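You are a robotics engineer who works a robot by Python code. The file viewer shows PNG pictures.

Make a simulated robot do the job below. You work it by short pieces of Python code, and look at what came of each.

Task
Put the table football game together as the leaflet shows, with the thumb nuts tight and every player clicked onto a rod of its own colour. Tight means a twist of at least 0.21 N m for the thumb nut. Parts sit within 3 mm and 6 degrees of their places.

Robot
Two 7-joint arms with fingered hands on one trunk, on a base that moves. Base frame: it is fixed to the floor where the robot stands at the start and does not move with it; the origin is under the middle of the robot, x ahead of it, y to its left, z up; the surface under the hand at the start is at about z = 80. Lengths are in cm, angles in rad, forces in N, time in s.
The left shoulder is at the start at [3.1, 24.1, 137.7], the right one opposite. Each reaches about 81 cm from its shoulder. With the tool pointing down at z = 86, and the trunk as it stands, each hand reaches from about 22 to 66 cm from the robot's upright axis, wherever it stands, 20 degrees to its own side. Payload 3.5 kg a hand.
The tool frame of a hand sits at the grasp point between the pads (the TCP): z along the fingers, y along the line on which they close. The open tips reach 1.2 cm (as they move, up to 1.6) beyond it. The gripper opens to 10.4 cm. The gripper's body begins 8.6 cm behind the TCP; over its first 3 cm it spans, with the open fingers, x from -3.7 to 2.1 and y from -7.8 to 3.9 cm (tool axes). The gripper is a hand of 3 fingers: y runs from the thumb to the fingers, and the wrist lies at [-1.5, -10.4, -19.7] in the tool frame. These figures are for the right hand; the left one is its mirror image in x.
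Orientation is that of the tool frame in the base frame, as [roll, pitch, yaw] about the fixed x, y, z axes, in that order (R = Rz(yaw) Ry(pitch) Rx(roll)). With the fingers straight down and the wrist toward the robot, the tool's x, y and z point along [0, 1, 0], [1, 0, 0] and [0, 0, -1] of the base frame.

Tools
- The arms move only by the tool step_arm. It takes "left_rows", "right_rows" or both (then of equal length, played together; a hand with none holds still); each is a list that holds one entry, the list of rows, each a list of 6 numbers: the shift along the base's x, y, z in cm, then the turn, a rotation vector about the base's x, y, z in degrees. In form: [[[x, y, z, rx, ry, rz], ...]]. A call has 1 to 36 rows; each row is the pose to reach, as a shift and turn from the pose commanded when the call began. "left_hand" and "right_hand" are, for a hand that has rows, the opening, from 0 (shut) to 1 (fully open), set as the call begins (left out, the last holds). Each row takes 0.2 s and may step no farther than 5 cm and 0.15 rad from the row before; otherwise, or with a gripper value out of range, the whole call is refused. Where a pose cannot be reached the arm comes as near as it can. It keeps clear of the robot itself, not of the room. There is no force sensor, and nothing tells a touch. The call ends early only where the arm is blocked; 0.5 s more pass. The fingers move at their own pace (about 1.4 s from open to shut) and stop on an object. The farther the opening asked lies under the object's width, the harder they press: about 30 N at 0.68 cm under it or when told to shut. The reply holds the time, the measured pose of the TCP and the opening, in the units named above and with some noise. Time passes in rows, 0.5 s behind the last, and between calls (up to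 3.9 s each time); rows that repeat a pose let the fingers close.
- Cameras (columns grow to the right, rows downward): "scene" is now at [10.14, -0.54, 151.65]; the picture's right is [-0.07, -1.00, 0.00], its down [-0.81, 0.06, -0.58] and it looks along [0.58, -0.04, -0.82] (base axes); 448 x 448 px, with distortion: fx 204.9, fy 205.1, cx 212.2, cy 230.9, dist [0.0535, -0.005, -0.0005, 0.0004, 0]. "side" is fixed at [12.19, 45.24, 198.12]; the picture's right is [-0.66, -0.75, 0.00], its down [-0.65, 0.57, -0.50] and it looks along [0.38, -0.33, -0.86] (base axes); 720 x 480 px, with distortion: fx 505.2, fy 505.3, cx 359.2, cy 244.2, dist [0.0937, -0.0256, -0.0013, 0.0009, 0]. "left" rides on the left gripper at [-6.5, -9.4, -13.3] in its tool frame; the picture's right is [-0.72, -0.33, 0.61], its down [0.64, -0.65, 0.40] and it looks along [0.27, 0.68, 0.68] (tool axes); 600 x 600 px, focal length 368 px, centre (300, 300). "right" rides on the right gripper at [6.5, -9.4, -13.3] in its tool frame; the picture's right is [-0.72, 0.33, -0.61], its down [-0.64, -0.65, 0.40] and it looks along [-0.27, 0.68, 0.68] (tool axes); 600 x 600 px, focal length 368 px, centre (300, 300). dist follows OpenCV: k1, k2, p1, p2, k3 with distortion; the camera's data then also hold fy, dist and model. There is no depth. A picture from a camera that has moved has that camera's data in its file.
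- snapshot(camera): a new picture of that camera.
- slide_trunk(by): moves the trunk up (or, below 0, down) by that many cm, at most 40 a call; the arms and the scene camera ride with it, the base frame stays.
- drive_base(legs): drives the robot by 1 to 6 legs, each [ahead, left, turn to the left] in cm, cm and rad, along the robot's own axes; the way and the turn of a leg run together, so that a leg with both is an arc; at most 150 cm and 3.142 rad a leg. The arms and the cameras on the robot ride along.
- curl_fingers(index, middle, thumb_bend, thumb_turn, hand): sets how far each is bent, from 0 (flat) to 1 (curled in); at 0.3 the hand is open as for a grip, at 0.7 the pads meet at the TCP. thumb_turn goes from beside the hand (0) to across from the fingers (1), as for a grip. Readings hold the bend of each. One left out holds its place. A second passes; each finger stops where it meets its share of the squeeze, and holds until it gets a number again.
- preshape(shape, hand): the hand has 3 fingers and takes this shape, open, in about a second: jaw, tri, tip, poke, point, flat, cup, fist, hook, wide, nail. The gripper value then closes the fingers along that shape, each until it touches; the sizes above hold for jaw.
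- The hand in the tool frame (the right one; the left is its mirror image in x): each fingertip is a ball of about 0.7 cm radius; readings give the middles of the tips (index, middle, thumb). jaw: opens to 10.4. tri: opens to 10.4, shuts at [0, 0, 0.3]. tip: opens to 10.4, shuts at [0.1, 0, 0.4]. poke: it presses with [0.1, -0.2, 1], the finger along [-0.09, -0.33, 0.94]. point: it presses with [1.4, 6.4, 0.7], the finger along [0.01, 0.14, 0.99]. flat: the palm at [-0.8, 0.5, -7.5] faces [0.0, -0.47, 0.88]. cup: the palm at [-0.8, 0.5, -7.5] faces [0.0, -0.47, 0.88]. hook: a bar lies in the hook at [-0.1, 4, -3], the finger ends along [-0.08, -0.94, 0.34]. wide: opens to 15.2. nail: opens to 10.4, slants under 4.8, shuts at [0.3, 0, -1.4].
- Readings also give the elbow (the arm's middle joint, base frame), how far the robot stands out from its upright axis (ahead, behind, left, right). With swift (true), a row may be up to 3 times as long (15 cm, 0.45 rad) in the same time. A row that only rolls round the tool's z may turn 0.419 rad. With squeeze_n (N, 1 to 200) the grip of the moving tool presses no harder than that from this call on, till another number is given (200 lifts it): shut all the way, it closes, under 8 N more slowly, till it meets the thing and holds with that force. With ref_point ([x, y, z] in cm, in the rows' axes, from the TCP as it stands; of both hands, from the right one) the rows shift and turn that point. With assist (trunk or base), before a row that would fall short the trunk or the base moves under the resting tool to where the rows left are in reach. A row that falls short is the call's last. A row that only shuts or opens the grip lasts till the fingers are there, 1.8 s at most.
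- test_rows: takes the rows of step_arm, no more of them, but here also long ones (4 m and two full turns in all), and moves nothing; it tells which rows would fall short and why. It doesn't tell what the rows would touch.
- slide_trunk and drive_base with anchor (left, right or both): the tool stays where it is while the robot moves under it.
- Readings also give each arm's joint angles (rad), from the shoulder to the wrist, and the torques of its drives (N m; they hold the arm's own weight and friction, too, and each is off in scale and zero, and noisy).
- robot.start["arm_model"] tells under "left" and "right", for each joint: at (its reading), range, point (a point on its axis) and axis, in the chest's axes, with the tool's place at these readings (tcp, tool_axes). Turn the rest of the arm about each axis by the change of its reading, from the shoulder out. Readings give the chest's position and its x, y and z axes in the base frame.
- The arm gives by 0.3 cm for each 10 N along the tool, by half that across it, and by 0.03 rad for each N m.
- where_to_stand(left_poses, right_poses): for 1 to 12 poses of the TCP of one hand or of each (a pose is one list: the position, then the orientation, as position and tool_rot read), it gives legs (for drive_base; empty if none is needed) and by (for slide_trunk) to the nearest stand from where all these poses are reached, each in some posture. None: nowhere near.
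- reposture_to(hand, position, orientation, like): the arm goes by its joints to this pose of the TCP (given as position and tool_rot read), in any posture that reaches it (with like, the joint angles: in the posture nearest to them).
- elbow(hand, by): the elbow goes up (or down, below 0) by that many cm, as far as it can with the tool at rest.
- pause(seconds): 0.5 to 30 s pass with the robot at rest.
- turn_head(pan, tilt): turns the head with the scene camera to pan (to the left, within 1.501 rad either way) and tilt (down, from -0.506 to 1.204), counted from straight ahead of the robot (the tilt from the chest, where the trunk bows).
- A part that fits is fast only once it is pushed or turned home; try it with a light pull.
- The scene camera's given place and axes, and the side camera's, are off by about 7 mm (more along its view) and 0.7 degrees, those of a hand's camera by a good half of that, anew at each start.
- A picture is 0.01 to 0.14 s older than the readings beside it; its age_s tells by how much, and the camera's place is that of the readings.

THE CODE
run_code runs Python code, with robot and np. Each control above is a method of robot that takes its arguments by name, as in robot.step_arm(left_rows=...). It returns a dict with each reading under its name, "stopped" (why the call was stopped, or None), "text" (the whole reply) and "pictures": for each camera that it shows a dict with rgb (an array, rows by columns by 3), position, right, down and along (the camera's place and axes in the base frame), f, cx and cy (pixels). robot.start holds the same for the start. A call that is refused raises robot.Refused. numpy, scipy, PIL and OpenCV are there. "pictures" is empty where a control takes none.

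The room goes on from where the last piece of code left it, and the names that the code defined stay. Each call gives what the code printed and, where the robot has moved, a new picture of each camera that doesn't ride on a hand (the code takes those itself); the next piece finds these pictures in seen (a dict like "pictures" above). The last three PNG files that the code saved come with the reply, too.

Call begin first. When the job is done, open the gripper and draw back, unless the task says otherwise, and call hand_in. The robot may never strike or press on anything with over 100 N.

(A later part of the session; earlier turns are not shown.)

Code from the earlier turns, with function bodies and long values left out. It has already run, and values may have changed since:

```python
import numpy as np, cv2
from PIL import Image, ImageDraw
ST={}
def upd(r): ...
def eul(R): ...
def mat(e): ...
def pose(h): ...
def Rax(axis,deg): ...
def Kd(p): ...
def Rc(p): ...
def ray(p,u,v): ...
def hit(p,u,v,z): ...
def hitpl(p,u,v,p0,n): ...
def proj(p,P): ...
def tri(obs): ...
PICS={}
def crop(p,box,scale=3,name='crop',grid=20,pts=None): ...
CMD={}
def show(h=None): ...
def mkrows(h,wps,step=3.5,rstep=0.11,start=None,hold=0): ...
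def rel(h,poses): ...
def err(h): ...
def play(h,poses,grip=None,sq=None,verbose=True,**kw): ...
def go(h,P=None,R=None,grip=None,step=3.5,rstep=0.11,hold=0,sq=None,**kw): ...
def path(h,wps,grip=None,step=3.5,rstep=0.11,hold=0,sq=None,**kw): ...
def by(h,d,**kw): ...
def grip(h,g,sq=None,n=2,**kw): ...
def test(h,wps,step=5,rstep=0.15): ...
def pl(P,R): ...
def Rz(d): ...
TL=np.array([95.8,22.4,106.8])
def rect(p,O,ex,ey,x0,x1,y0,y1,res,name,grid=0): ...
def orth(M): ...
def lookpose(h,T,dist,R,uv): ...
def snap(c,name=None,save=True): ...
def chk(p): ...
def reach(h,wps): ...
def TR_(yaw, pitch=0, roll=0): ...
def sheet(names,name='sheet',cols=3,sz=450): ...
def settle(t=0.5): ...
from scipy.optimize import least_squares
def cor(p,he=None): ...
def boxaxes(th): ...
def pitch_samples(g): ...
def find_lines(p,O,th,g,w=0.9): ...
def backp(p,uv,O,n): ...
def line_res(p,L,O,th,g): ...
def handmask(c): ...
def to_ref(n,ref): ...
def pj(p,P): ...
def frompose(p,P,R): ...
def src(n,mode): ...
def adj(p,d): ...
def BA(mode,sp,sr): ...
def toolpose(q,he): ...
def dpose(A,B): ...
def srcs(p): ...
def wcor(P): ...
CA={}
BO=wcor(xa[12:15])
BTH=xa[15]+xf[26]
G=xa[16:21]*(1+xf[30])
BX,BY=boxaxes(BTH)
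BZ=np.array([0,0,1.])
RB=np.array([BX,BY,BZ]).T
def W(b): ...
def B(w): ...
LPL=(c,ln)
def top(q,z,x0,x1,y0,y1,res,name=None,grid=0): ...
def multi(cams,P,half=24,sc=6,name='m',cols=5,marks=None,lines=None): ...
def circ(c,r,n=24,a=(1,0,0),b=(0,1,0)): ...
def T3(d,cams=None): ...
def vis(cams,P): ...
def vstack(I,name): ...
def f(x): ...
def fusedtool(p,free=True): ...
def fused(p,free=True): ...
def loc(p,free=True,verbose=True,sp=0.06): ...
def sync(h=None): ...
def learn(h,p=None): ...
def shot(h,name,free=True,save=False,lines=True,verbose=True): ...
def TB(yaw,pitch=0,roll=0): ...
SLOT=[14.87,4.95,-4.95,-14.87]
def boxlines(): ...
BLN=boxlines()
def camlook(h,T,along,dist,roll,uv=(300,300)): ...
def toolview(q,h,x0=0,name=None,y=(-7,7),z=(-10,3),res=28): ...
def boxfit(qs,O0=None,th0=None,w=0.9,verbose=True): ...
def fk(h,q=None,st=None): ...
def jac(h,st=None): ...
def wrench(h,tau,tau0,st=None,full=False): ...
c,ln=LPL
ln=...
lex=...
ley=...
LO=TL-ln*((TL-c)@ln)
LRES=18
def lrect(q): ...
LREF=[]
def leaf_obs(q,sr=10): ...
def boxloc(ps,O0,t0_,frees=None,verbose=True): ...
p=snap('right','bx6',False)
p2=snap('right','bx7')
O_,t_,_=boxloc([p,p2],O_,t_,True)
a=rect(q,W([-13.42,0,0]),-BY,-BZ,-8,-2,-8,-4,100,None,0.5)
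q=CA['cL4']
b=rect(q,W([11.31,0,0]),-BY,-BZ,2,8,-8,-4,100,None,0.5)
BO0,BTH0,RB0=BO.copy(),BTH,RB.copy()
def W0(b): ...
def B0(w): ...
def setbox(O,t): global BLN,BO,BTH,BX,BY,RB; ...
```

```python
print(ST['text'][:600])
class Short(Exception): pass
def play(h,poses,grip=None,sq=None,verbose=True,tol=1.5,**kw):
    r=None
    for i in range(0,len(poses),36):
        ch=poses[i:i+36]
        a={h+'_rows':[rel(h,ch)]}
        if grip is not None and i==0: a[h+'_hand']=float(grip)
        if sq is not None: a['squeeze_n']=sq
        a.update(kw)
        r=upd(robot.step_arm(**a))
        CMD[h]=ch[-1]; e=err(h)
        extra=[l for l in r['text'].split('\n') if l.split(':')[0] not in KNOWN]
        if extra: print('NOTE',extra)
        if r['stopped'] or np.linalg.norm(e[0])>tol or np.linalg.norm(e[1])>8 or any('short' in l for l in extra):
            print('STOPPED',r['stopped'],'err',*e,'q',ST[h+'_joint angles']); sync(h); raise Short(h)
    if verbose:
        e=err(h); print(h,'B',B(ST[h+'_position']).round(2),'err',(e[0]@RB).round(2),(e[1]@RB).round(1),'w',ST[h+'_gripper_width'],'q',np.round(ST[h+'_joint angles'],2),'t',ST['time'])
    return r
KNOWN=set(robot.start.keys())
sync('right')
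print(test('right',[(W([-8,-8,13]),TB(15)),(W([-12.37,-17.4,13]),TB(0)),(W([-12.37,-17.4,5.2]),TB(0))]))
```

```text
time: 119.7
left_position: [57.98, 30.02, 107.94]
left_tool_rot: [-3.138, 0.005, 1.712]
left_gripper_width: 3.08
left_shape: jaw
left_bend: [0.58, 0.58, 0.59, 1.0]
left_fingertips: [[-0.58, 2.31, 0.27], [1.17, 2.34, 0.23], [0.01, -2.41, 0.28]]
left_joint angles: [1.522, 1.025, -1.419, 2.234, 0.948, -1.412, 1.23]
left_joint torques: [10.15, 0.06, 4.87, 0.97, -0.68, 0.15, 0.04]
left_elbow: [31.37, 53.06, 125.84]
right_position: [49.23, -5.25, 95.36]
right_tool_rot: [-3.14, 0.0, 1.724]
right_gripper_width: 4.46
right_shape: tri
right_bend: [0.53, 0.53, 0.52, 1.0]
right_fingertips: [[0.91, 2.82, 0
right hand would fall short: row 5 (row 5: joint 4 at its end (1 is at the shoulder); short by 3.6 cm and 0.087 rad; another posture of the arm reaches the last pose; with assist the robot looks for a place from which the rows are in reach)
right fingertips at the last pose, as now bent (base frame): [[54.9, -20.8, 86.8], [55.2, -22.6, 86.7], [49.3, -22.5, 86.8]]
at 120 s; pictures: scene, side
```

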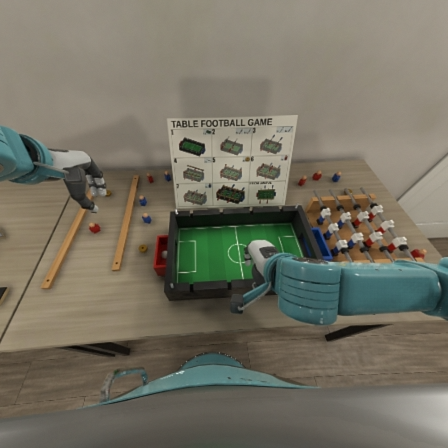

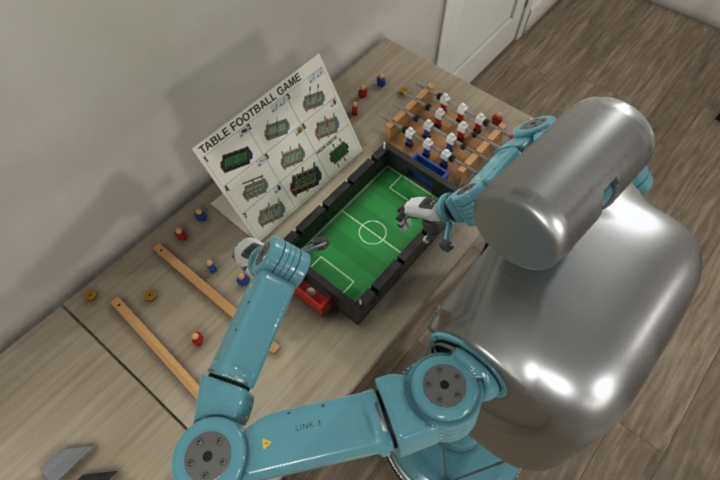

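```python
wp=[(W([0,-6,13.5]),TB(0)),(W([12.37,-17.3,13.5]),TB(0))]
assert reach('right',wp+[(W([12.37,-17.3,5.2]),TB(0))])
path('right',wp,hold=1); shot('right','t')
go('right',W([12.37,-17.3,5.2]),TB(0),step=2,hold=1); shot('right','t')
t0=ST['right_joint torques']
grip('right',0.0,sq=30,n=3)
for i in range(6):
    by('right',-0.2*BX,hold=1,verbose=False)
    F=wrench('right',ST['right_joint torques'],t0);print(F,err('right')[0]@RB)
    p=snap('right','bx4',False);O_,t_,_=boxloc([p],BO,BTH,False)
    d=B(O_)[0]+np.radians(np.degrees(t_-BTH))*14.87
    if d<-0.15: break
snap('right','bx4');
```

```text
NOTE ["right joints allow a turn about the tool's z of: [2.094, -1.571]"]
right B [ 12.27 -17.49  13.57] err [-0.1  -0.19  0.07] [-0.1  0.2  0.3] w 4.46 q [ 1.03  0.86 -1.08  1.62  0.76 -1.08  0.76] t 122.3
loc: n 27 med 0.03 shift [-0.06  0.06 -0.  ] [0.6 0.9 0.5]
NOTE ["right joints allow a turn about the tool's z of: [1.745, -1.396]"]
right B [ 12.42 -17.25   5.32] err [0.05 0.05 0.12] [-0.1 -0.3 -0.2] w 4.46 q [ 0.92  0.78 -1.14  1.45  0.63 -0.9   0.8 ] t 123.6
loc: n 25 med 0.03 shift [-0.01  0.1   0.05] [ 0.5 -0.1 -0.9]
NOTE ["right joints allow a turn about the tool's z of: [1.745, -1.396]"]
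right B [ 12.33 -17.21   5.15] err [-0.07  0.09 -0.09] [-0.1 -0.2 -0.1] w 1.55 q [ 0.92  0.78 -1.14  1.46  0.63 -0.9   0.8 ] t 125.9
NOTE ["right joints allow a turn about the tool's z of: [1.745, -1.396]"]
[-1.735 -0.515  0.444] [ 0.12   0.072 -0.076]
box shift [-0.04 -0.05  0.  ] turn 0.12 n [27] [47] med 0.32
NOTE ["right joints allow a turn about the tool's z of: [1.92, -1.396]"]
[-6.631 -1.029  2.22 ] [ 0.289  0.067 -0.076]
box shift [-0.04 -0.05  0.  ] turn 0.11 n [27] [47] med 0.33
NOTE ["right joints allow a turn about the tool's z of: [1.92, -1.396]"]
[-8.771 -1.163  1.201] [ 0.539 -0.011  0.004]
box shift [-0.04 -0.05  0.  ] turn 0.1 n [27] [47] med 0.3
NOTE ["right joints allow a turn about the tool's z of: [1.92, -1.396]"]
[-13.157  -1.835   3.073] [ 0.689 -0.004  0.004]
box shift [-0.04 -0.05  0.  ] turn 0.09 n [27] [48] med 0.34
NOTE ["right joints allow a turn about the tool's z of: [1.92, -1.396]"]
[-12.88   -0.73    2.648] [ 0.508 -0.062  0.024]
box shift [-0.16 -0.05  0.  ] turn -0.19 n [27] [48] med 0.32
at 129 s; pictures: scene, side, bx4.png
```

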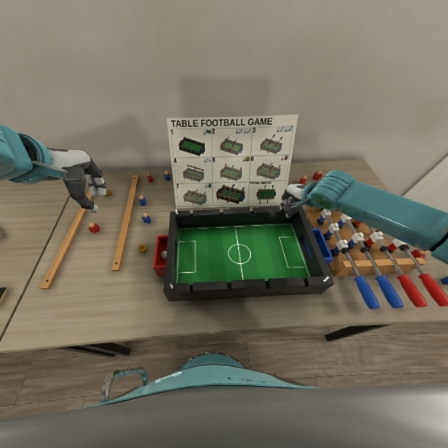

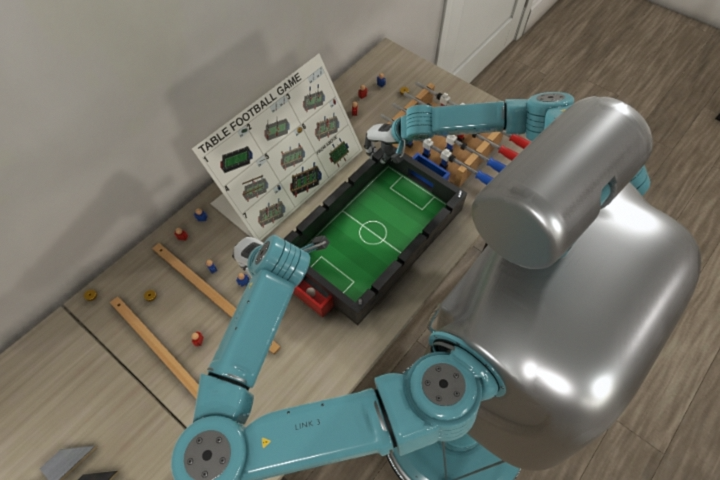

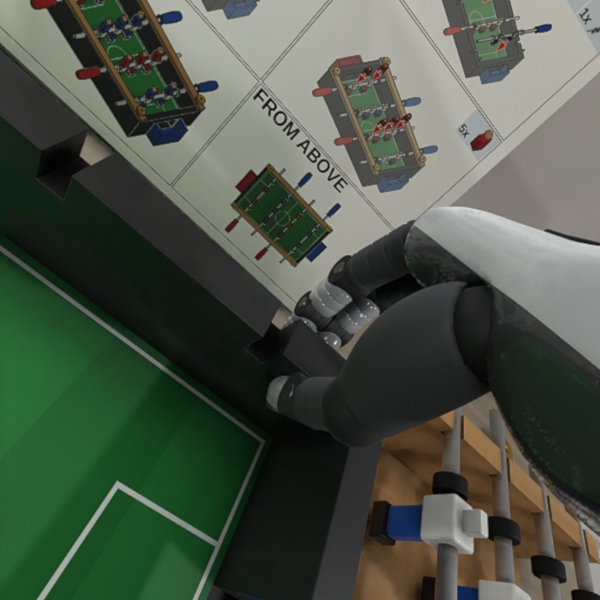

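```python
KNOWN|={h+" joints allow a turn about the tool's z of" for h in('left','right')}
crop(PICS['bx4'],(210,0,530,290),3.5,'a',grid=0)
by('right',0.55*BX,step=0.3,hold=1)
grip('right',0.42,n=3)
by('right',[0,0,9],hold=1)
go('right',W([-1,-13,18]),TB(25),hold=1); p1=snap('right','bx8',False);learn('right',p1)
go('right',W([5,-14,17]),TB(55),hold=1); p2=snap('right','bx9',False);learn('right',p2)
O_,t_,_=boxloc([p1,p2],O_,t_,True); setbox(O_,t_); print(B0(BO),np.degrees(BTH-BTH0))
```

```text
right B [ 11.92 -17.4    5.18] err [-0.03 -0.1  -0.06] [-0.  -0.3 -0.3] w 1.52 q [ 0.91  0.79 -1.13  1.48  0.62 -0.9   0.82] t 129.4
right B [ 11.96 -17.38   5.13] err [ 0.01 -0.08 -0.11] [-0.  -0.2 -0.2] w 4.27 q [ 0.91  0.79 -1.13  1.48  0.62 -0.9   0.82] t 131.2
right B [ 12.05 -17.38  14.17] err [ 0.1  -0.08 -0.07] [-0.  -0.2 -0.2] w 4.27 q [ 1.04  0.88 -1.09  1.65  0.75 -1.1   0.79] t 132.3
right B [ -0.85 -12.84  17.76] err [ 0.15  0.16 -0.24] [-0.1 -0.2 -0.2] w 4.27 q [ 0.96  1.18 -1.07  2.18  0.93 -1.04  0.6 ] t 133.9
right B [  5.16 -14.01  16.9 ] err [ 0.16 -0.01 -0.1 ] [ 0.1  0.2 -0.1] w 4.27 q [ 1.09  1.02 -1.1   1.69  1.54 -0.98 -0.43] t 135.4
box shift [-0.16 -0.02  0.  ] turn -0.35 n [141, 150] [100, 49] med 0.25
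[-4.689 -0.035  0.   ] -0.6426142195815391
at 135 s; pictures: scene, side, a.png
```

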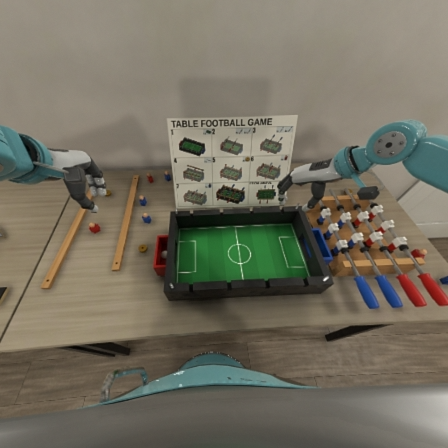

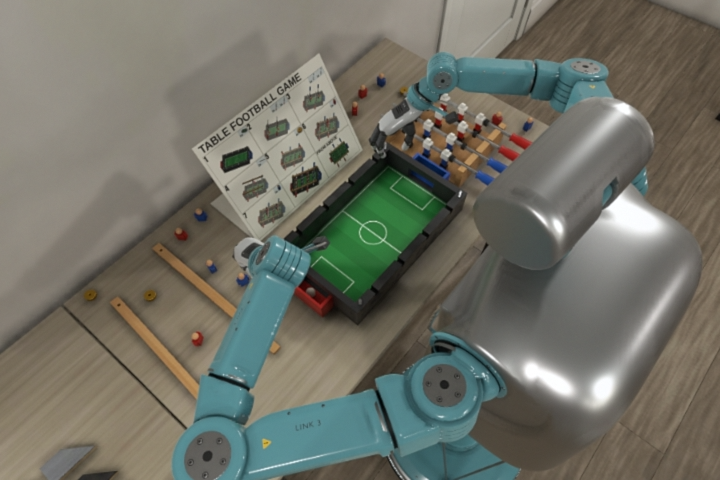

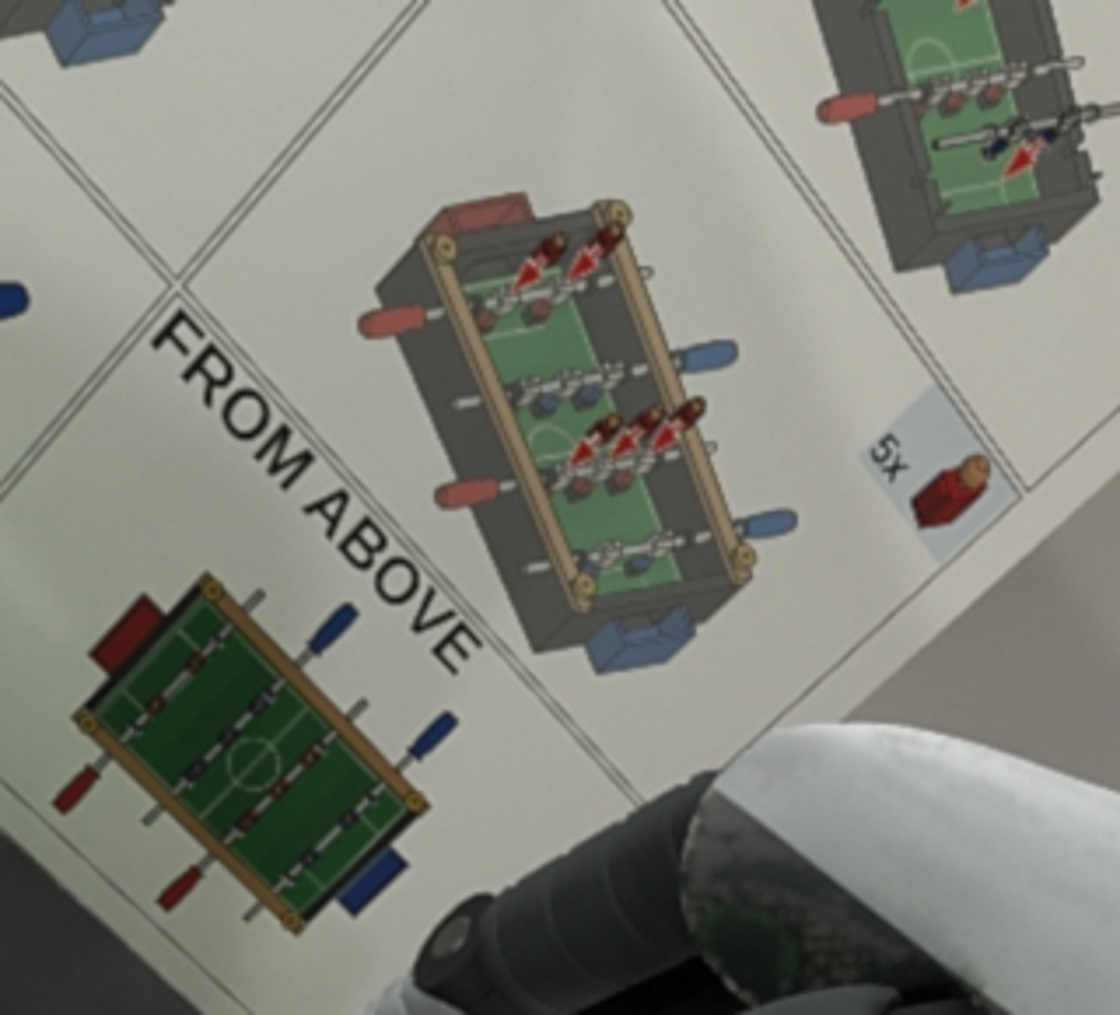

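```python
def TB0(yaw,pitch=0,roll=0): return TR_(yaw+np.degrees(BTH0),pitch,roll)
RY={'b3':-30.07,'b2':-35.7,'r2':-41.3,'r3':-46.92}; RZ0=4.65
G_r2=W0([-1.1,RY['r2'],RZ0+0.3])
wp=[(W0([-1.1,-25,17]),TB0(90)),(G_r2+[0,0,10],TB0(90)),(G_r2+[0,0,3.5],TB0(90))]
assert reach('right',wp+[(G_r2,TB0(90))])
path('right',wp,grip=0.23,hold=1)
q=shot('right','g1',save=True)
def rodlines(c,d,n,up=(0,0,1)):
    """outline of a rod: c centre, d unit vector toward the handle"""
    d=np.array(d)/np.linalg.norm(d);up=np.array(up,float);s=np.cross(d,up);s/=np.linalg.norm(s);up=np.cross(s,d);L=[]
    for t,r in [(-17,.475),(-8.65,.9),(-7.85,.9),(7.85,.9),(8.65,.9),(16.45,1.15),(24.3,1.0)]: L.append(circ(c+d*t,r,16,s,up))
    L.append(np.array([c-17*d,c+24.3*d]))
    for t in ([-6.3,0,6.3] if n==3 else [-4.1,4.1]):
        L.append(np.array([c+d*(t+a*1.1)+s*b*.9+up*.9 for a,b in [(1,1),(1,-1),(-1,-1),(-1,1),(1,1)]]))
    return L
def over(q,lines,name='a',box=None,sc=2,marks=()):
    H_,W_=q['rgb'].shape[:2]; box=box or (0,0,W_,H_)
    im=crop(q,box,sc,name,grid=20 if sc>2.5 else 50);d=ImageDraw.Draw(im,'RGBA')
    for L in lines:
        L=np.array(L)
        if len(L)<6: L=np.vstack([np.linspace(L[i],L[i+1],8) for i in range(len(L)-1)])
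        L=L[(L-q['position'])@q['along']>2]
        if len(L)<2: continue
        pts=(proj(q,L)-box[:2]+.5)*sc; d.line([tuple(t) for t in pts],fill=(0,255,255,200))
    for M in marks:
        a,b=(proj(q,M)[0]-box[:2]+.5)*sc
        d.line([(a-4,b),(a+4,b)],fill=(255,0,255));d.line([(a,b-4),(a,b+4)],fill=(255,0,255))
    im.save(name+'.png');return im
def tips(h,st=None):
    st=st or ST; return np.array(st[h+'_position'])+np.array(st[h+'_fingertips'])@mat(st[h+'_tool_rot']).T
over(q,sum([rodlines(W0([0.05,y,RZ0]),-RB0[:,0],int(k[1])) for k,y in RY.items()],[]),marks=tips('right'));
```

```text
Traceback (most recent call last):
  File "code43", line 6, in <module>
    assert reach('right',wp+[(G_r2,TB0(90))])
           ~~~~~^^^^^^^^^^^^^^^^^^^^^^^^^^^^^
AssertionError
at 135 s; pictures: scene, side
```

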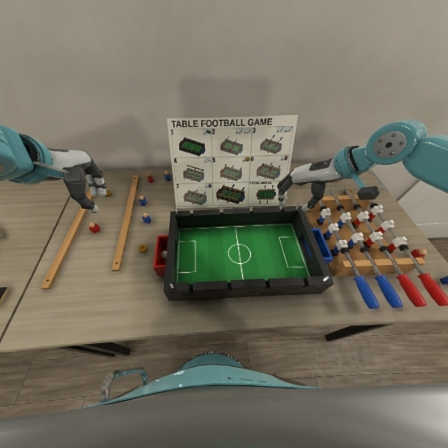

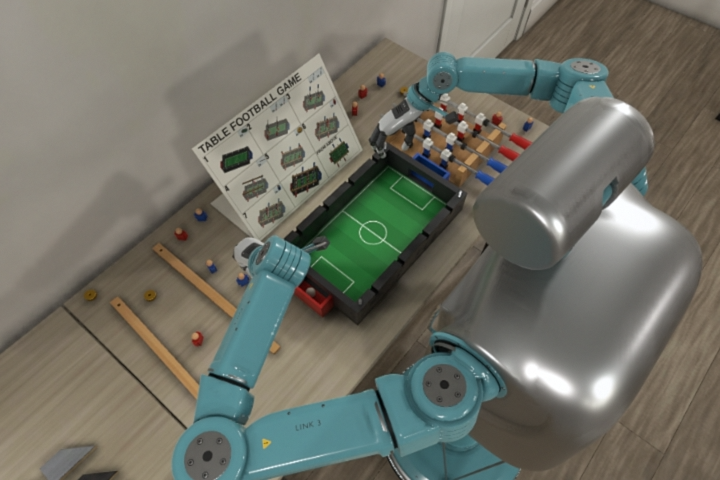

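```python
print(test('right',wp+[(G_r2,TB0(90))]))
def drive(a,l,t=0):
    r=upd(robot.drive_base(legs=[[a,l,t]])); sync(); print('base',ST['robot x, y, heading'],B([*ST['robot x, y, heading'][:2],0]).round(1),r['stopped'],ST['time'])
drive(0,-12)
G_r3=W0([-3.1,RY['r3'],RZ0+0.3])
for Gp,s in ((G_r2,W([-1.1,SLOT[0],6])),(G_r3,W([-3.1,SLOT[2],6]))):
    print(test('right',[(Gp+[0,0,12],TB0(90)),(Gp,TB0(90)),(Gp+[0,0,12],TB0(90)),(s+[0,0,11],TB(90)),(s,TB(90))]))
```

```text
right hand would fall short: row 9, 10, 11, 12 (row 9: the arm is stretched; short by 4.0 cm and 0.0 rad; the last pose is in reach with the trunk moved by -25.0 cm; with assist the robot looks for a place from which the rows are in reach)
right fingertips at the last pose, as now bent (base frame): [[70.0, -40.7, 86.5], [71.7, -40.5, 86.5], [71.7, -46.5, 86.6]]
base [17.34, -10.08, 0.143] [-44.9  -1.  -81.9] None 137.1
every row is in reach
right fingertips at the last pose, as now bent (base frame): [[57.5, 14.2, 87.6], [59.2, 14.4, 87.6], [59.1, 8.4, 87.7]]
every row is in reach
right fingertips at the last pose, as now bent (base frame): [[58.2, -5.7, 87.6], [59.9, -5.5, 87.6], [59.8, -11.5, 87.7]]
at 137 s; pictures: scene, side
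```

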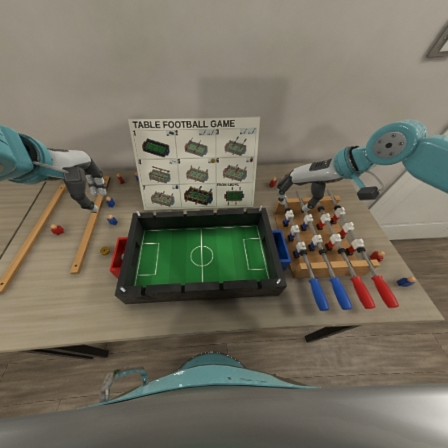

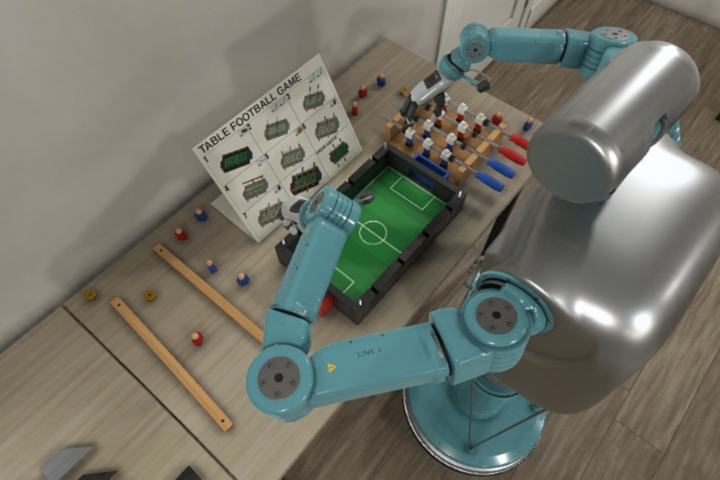

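```python
wl=[(W([-3,36,20]),TB(-75))]
print(reach('left',wl)); path('left',wl,grip=0.0)
wp=[(G_r2+[0,0,11],TB0(90)),(G_r2+[0,0,3.5],TB0(90))]
assert reach('right',wp+[(G_r2,TB0(90))])
path('right',wp,grip=0.23,hold=1)
q=shot('right','g1')
def rodlines(c,d,n,up=(0,0,1)):
    """outline of a rod: c centre, d unit vector toward the handle"""
    d=np.array(d)/np.linalg.norm(d);up=np.array(up,float);s=np.cross(d,up);s/=np.linalg.norm(s);up=np.cross(s,d);L=[]
    for t,r in [(-17,.475),(-8.65,.9),(-7.85,.9),(7.85,.9),(8.65,.9),(16.45,1.15),(24.3,1.0)]: L.append(circ(c+d*t,r,16,s,up))
    L.append(np.array([c-17*d,c+24.3*d]))
    for t in ([-6.3,0,6.3] if n==3 else [-4.1,4.1]):
        L.append(np.array([c+d*(t+a*1.1)+s*b*.9+up*.9 for a,b in [(1,1),(1,-1),(-1,-1),(-1,1),(1,1)]]))
    return L
def over(q,lines,name='a',box=None,sc=2,marks=()):
    H_,W_=q['rgb'].shape[:2]; box=box or (0,0,W_,H_)
    im=crop(q,box,sc,name,grid=20 if sc>2.5 else 50);d=ImageDraw.Draw(im,'RGBA')
    for L in lines:
        L=np.array(L)
        if len(L)<6: L=np.vstack([np.linspace(L[i],L[i+1],8) for i in range(len(L)-1)])
        L=L[(L-q['position'])@q['along']>2]
        if len(L)<2: continue
        pts=(proj(q,L)-box[:2]+.5)*sc; d.line([tuple(t) for t in pts],fill=(0,255,255,200))
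    for M in marks:
        a,b=(proj(q,M)[0]-box[:2]+.5)*sc
        d.line([(a-4,b),(a+4,b)],fill=(255,0,255));d.line([(a,b-4),(a,b+4)],fill=(255,0,255))
    im.save(name+'.png');return im
def tips(h,st=None):
    st=st or ST; return np.array(st[h+'_position'])+np.array(st[h+'_fingertips'])@mat(st[h+'_tool_rot']).T
over(q,sum([rodlines(W0([0.05,y,RZ0]),-RB0[:,0],int(k[1])) for k,y in RY.items()],[]),marks=tips('right'));
```

```text
True
left B [-3.04 35.88 19.96] err [-0.04 -0.12 -0.04] [-0.4 -0.1  0. ] w 0.02 q [ 1.31  1.35 -1.36  1.67  2.08 -1.14 -1.17] t 140.0
right B [  4.07 -41.36   8.47] err [ 0.01 -0.14  0.02] [-0.1 -0.1  0.2] w 2.26 q [ 1.04  0.85 -0.99  0.82  1.86 -1.49 -1.78] t 142.6
loc: n 50 med 0.04 shift [ 0.01  0.04 -0.01] [-0.2 -0.9 -0.2]
at 143 s; pictures: scene, side, a.png
```

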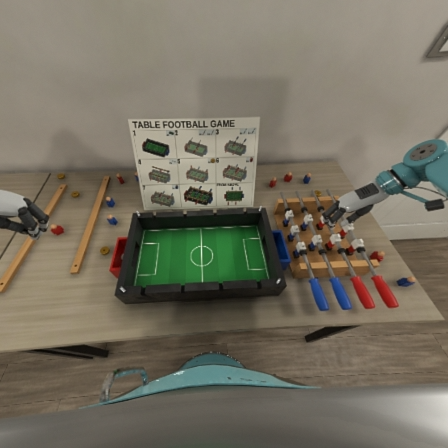

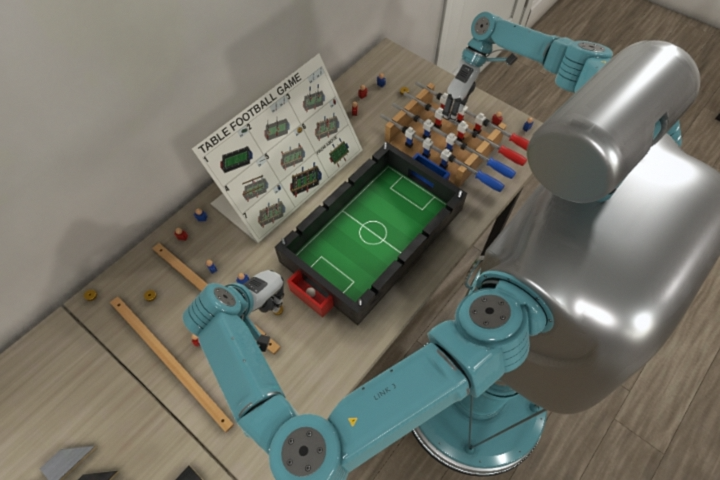

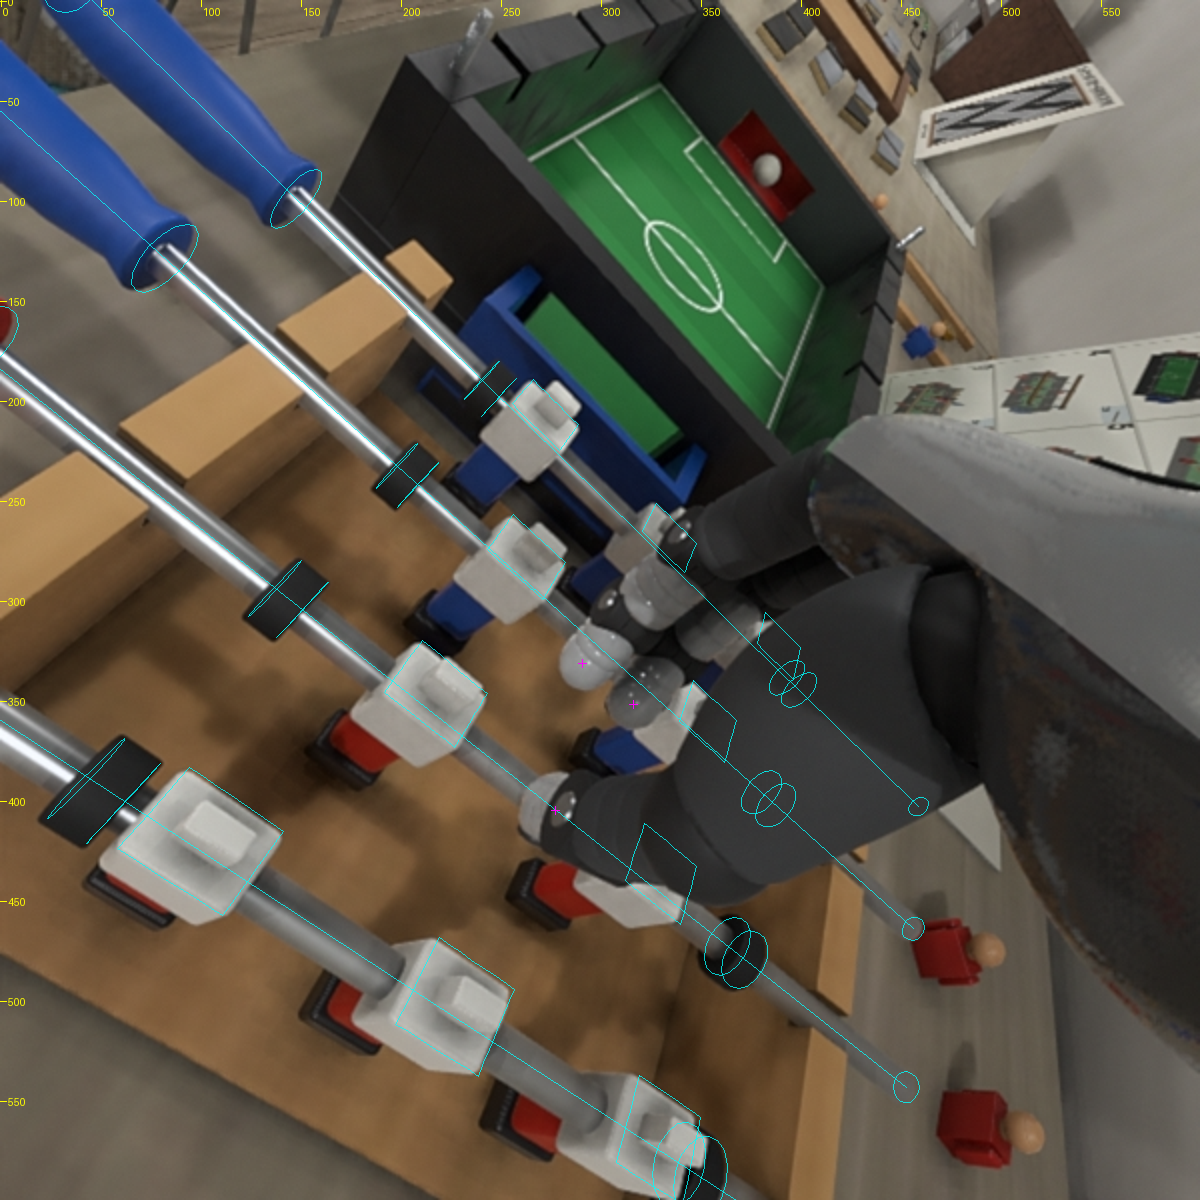

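```python
go('right',G_r2,TB0(90),step=1.5,hold=1); q=shot('right','g2')
t0=ST['right_joint torques']
grip('right',0.0,sq=20,n=2); print(ST['right_fingertips'])
by('right',[0,0,2.5],step=0.8,hold=2); print(ST['right_fingertips'],wrench('right',ST['right_joint torques'],t0))
q=shot('right','g3')
over(q,rodlines(W0([0.05,RY['r2'],RZ0+2.5]),-RB0[:,0],2),marks=tips('right'));
```

```text
right B [  3.97 -41.37   4.91] err [-0.08 -0.15 -0.04] [-0.1 -0.1  0.2] w 2.26 q [ 1.03  0.79 -1.04  0.68  1.89 -1.45 -1.89] t 144.0
loc: n 42 med 0.04 shift [0.01 0.13 0.07] [-0.8 -0.6 -0. ]
right B [  4.01 -41.33   4.94] err [-0.03 -0.07  0.02] [-0.1 -0.1  0. ] w 0.27 q [ 1.03  0.78 -1.04  0.68  1.89 -1.45 -1.89] t 145.7
[[0.88, 0.8, 0.48], [-0.66, 0.81, 0.39], [0.04, -1.08, 0.33]]
right B [  4.19 -41.22   7.5 ] err [0.15 0.04 0.08] [-0.2  0.1 -0. ] w 0.18 q [ 1.04  0.84 -1.03  0.78  1.88 -1.47 -1.81] t 147.2
[[0.88, 0.8, 0.48], [-0.66, 0.81, 0.39], [0.04, -1.08, 0.33]] [-0.373 -0.389  1.471]
loc: n 53 med 0.04 shift [0.02 0.1  0.01] [ 0.1 -0.7  0.1]
at 147 s; pictures: scene, side, a.png
```

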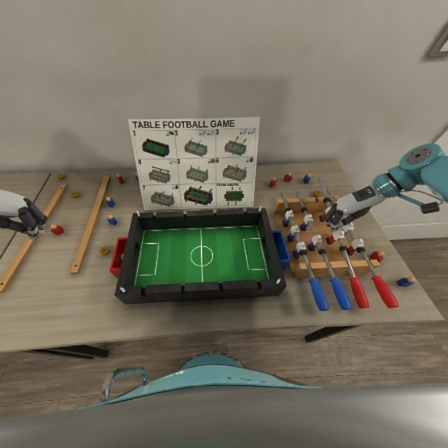

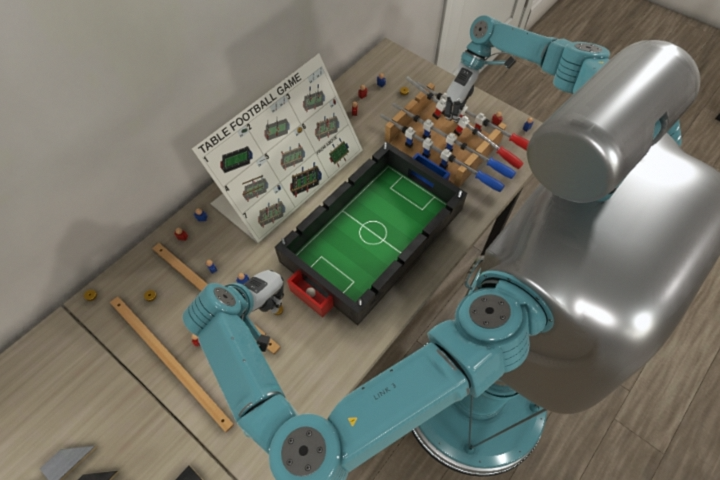

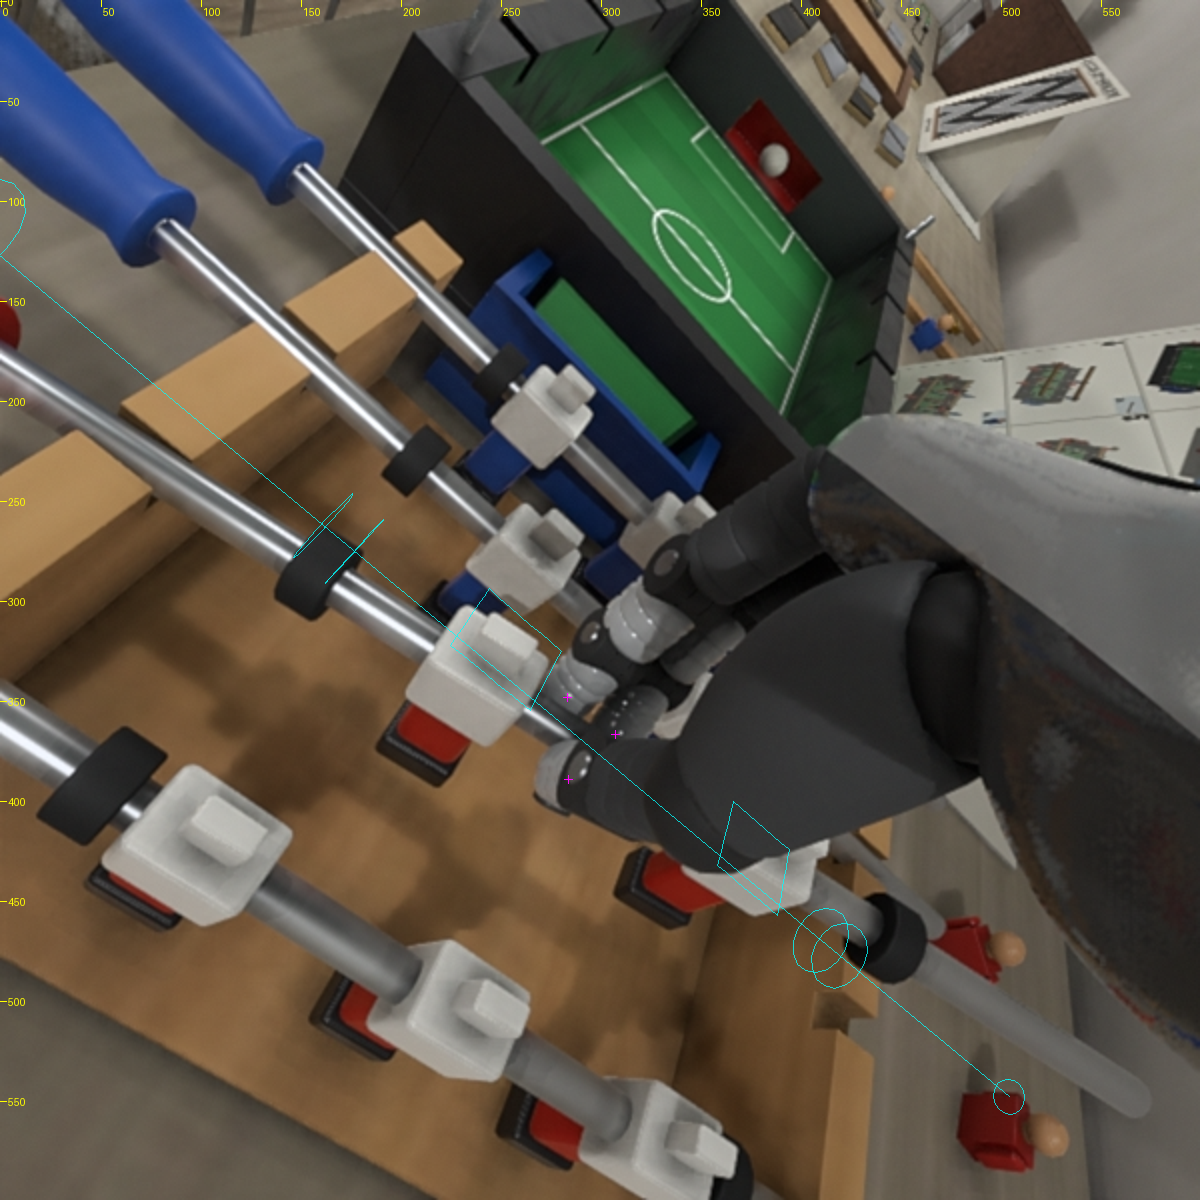

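```python
go('right',G_r2+[0,0,0.8],step=0.5,hold=1); q=shot('right','g4')
over(q,rodlines(W0([0.05,RY['r2'],RZ0+0.8]),-RB0[:,0],2),marks=tips('right'),sc=1.5);
```

```text
right B [  4.03 -41.15   5.71] err [-0.02  0.08 -0.04] [-0.1  0.4  0.1] w 0.19 q [ 1.03  0.8  -1.02  0.72  1.88 -1.46 -1.86] t 148.4
loc: n 51 med 0.03 shift [-0.03  0.13  0.05] [-0.4  0.4 -0.3]
at 148 s; pictures: scene, side, a.png
```

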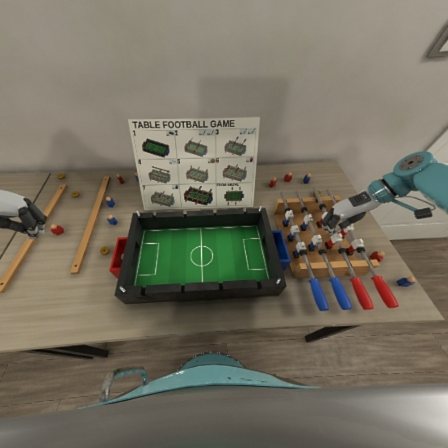

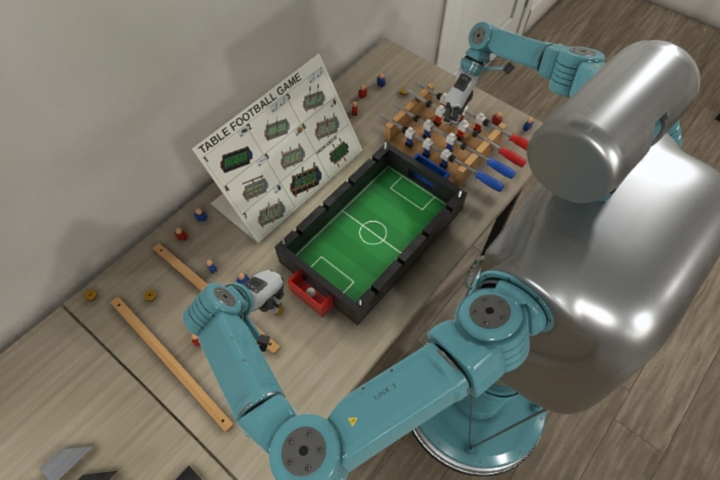

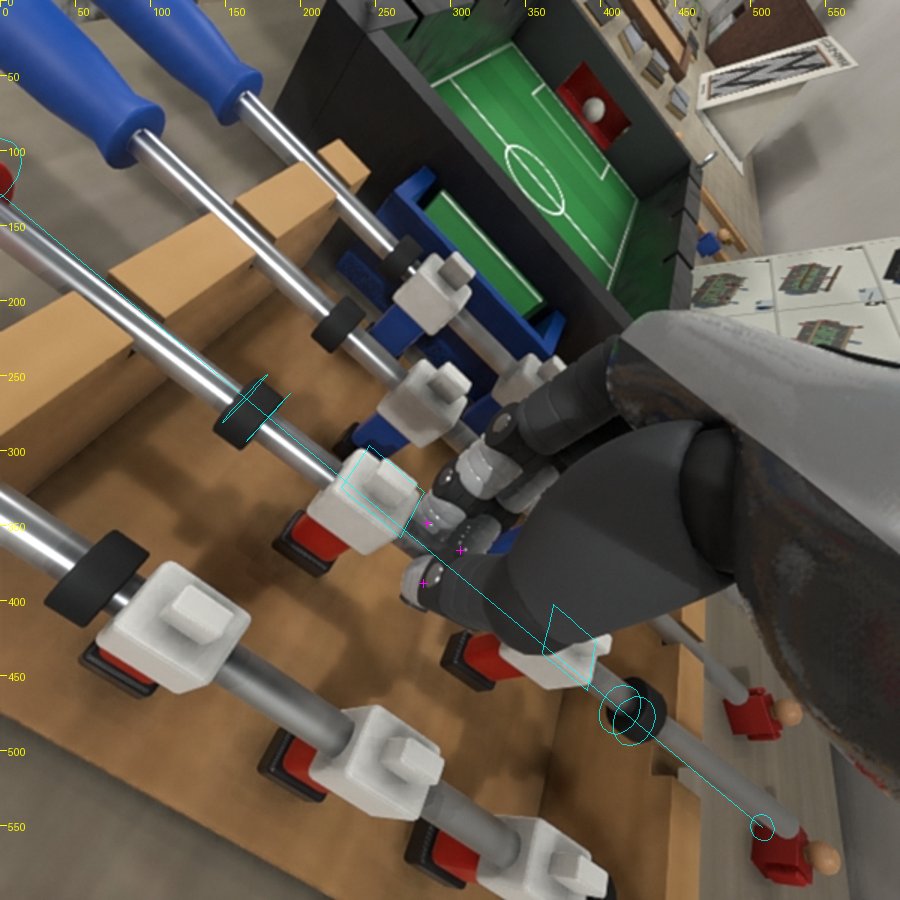

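```python
go('right',G_r2,step=0.4,hold=1)
grip('right',0.25,n=2)
by('right',[0,0,3.5],step=1.5)
upd(robot.preshape(shape='jaw',hand='right')) if False else None
G_r2=W0([0.05-4.1,RY['r2'],RZ0+0.35])
go('right',G_r2+[0,0,3.5],TB0(90),grip=0.30,hold=1); q=shot('right','g1')
go('right',G_r2,TB0(90),step=1.5,hold=1); q=shot('right','g2');print(ST['right_fingertips'])
over(q,rodlines(W0([0.05,RY['r2'],RZ0]),-RB0[:,0],2),marks=tips('right'),box=(120,200,480,520),sc=3);
```

```text
right B [  4.12 -41.14   4.92] err [ 0.06  0.09 -0.03] [ 0.1  0.3 -0. ] w 0.19 q [ 1.03  0.78 -1.02  0.68  1.87 -1.46 -1.88] t 149.1
right B [  4.11 -41.15   4.93] err [ 0.05  0.08 -0.02] [ 0.   0.3 -0. ] w 2.52 q [ 1.02  0.78 -1.02  0.68  1.87 -1.46 -1.88] t 150.7
right B [  3.93 -41.18   8.55] err [-0.12  0.04  0.1 ] [0.  0.3 0.1] w 2.52 q [ 1.04  0.86 -1.    0.84  1.87 -1.48 -1.77] t 151.8
right B [  1.16 -41.3    8.65] err [ 0.06 -0.04  0.15] [0.1 0.  0.1] w 2.93 q [ 0.97  1.   -1.03  1.05  1.95 -1.41 -1.71] t 152.7
loc: n 53 med 0.05 shift [0.03 0.01 0.03] [-0.4 -0.  -1. ]
right B [  1.05 -41.19   5.21] err [-0.05  0.06  0.21] [0.2 0.1 0.1] w 2.93 q [ 0.93  0.93 -1.03  0.95  1.94 -1.38 -1.79] t 153.7
loc: n 41 med 0.04 shift [-0.    0.05  0.04] [-0.7  0.1 -0.4]
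[[0.97, 2.21, 0.47], [-0.95, 2.31, 0.39], [-0.04, -2.26, 0.27]]
at 154 s; pictures: scene, side, a.png
```

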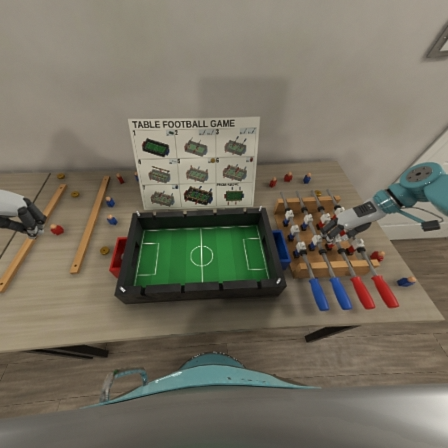

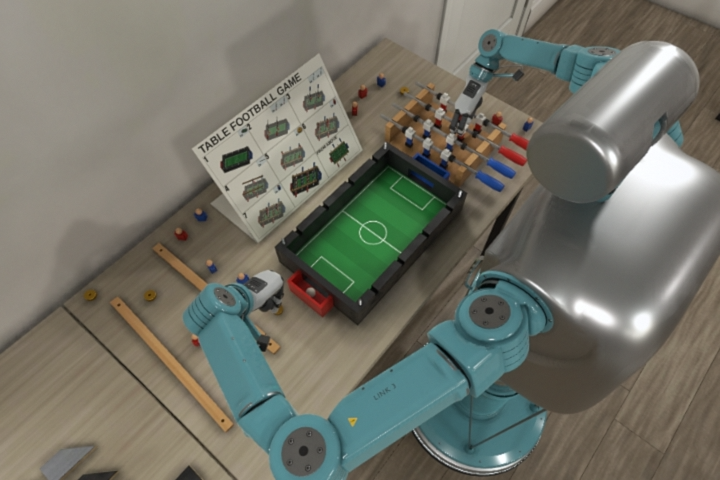

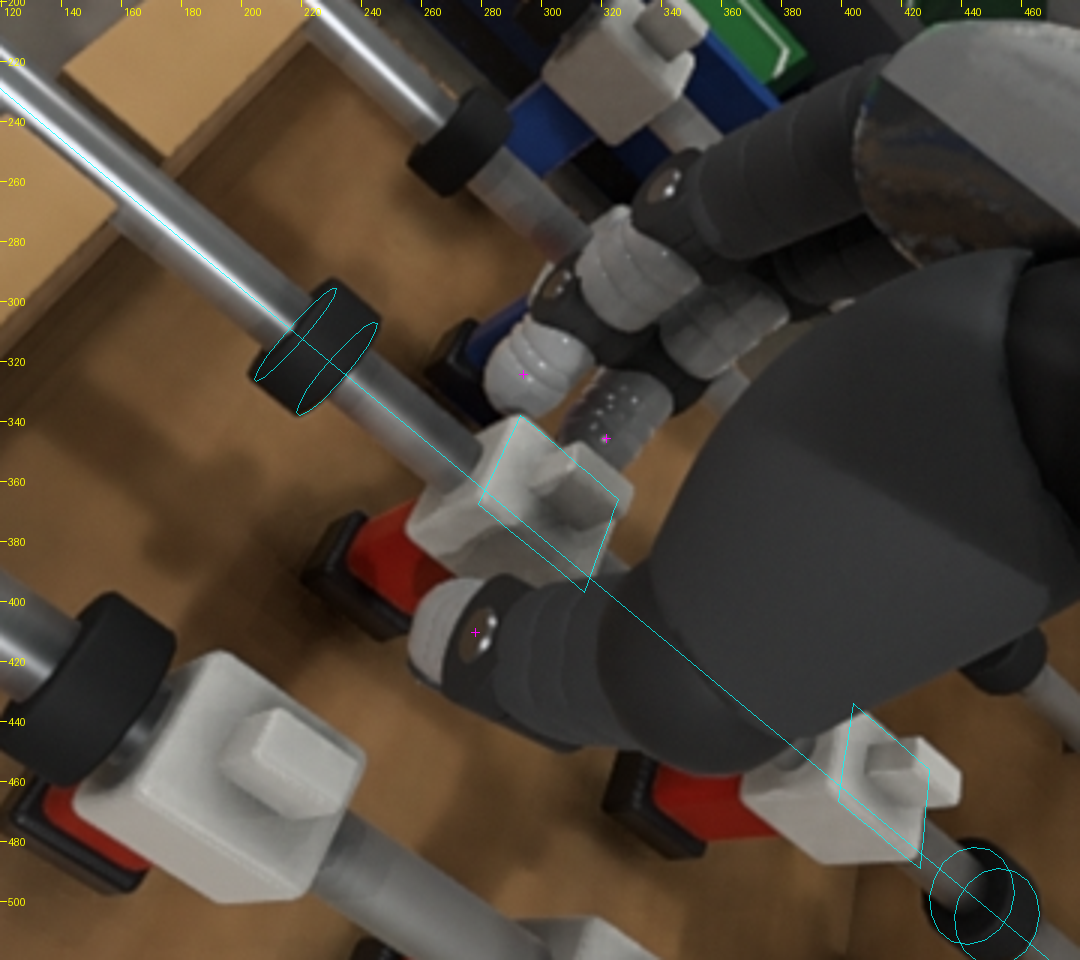

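```python
by('right',[0,0,-0.12],hold=0)
t0=ST['right_joint torques']
grip('right',0.0,sq=30,n=2); print(ST['right_fingertips'])
q=shot('right','g2')
by('right',[0,0,2.5],step=0.8,hold=2); print(ST['right_fingertips'],wrench('right',ST['right_joint torques'],t0))
q=shot('right','g3')
over(q,rodlines(W0([0.05,RY['r2'],RZ0+2.5]),-RB0[:,0],2),marks=tips('right'));
```

```text
right B [  1.12 -41.22   5.01] err [0.03 0.03 0.11] [0.1 0.1 0.2] w 2.93 q [ 0.93  0.93 -1.03  0.94  1.94 -1.38 -1.8 ] t 154.4
right B [  1.07 -41.27   4.98] err [-0.02 -0.01  0.08] [0.1 0.2 0. ] w 1.06 q [ 0.93  0.93 -1.03  0.94  1.94 -1.38 -1.8 ] t 155.8
[[1.05, 1.15, 0.46], [-0.84, 1.27, 0.35], [0.12, -1.36, 0.29]]
loc: n 41 med 0.03 shift [0.02 0.06 0.03] [-1.4 -0.1 -0.2]
right B [  1.06 -41.22   7.54] err [-0.02  0.04  0.13] [0.1 0.1 0.1] w 0.81 q [ 0.95  0.98 -1.02  1.02  1.94 -1.4  -1.74] t 157.5
[[1.29, 1.14, 0.46], [-1.26, 1.04, 0.22], [-0.03, -1.24, 0.34]] [0.315 0.403 1.034]
loc: n 47 med 0.06 shift [ 0.03  0.06 -0.01] [-0.  -0.6 -0.7]
at 158 s; pictures: scene, side, a.png
```

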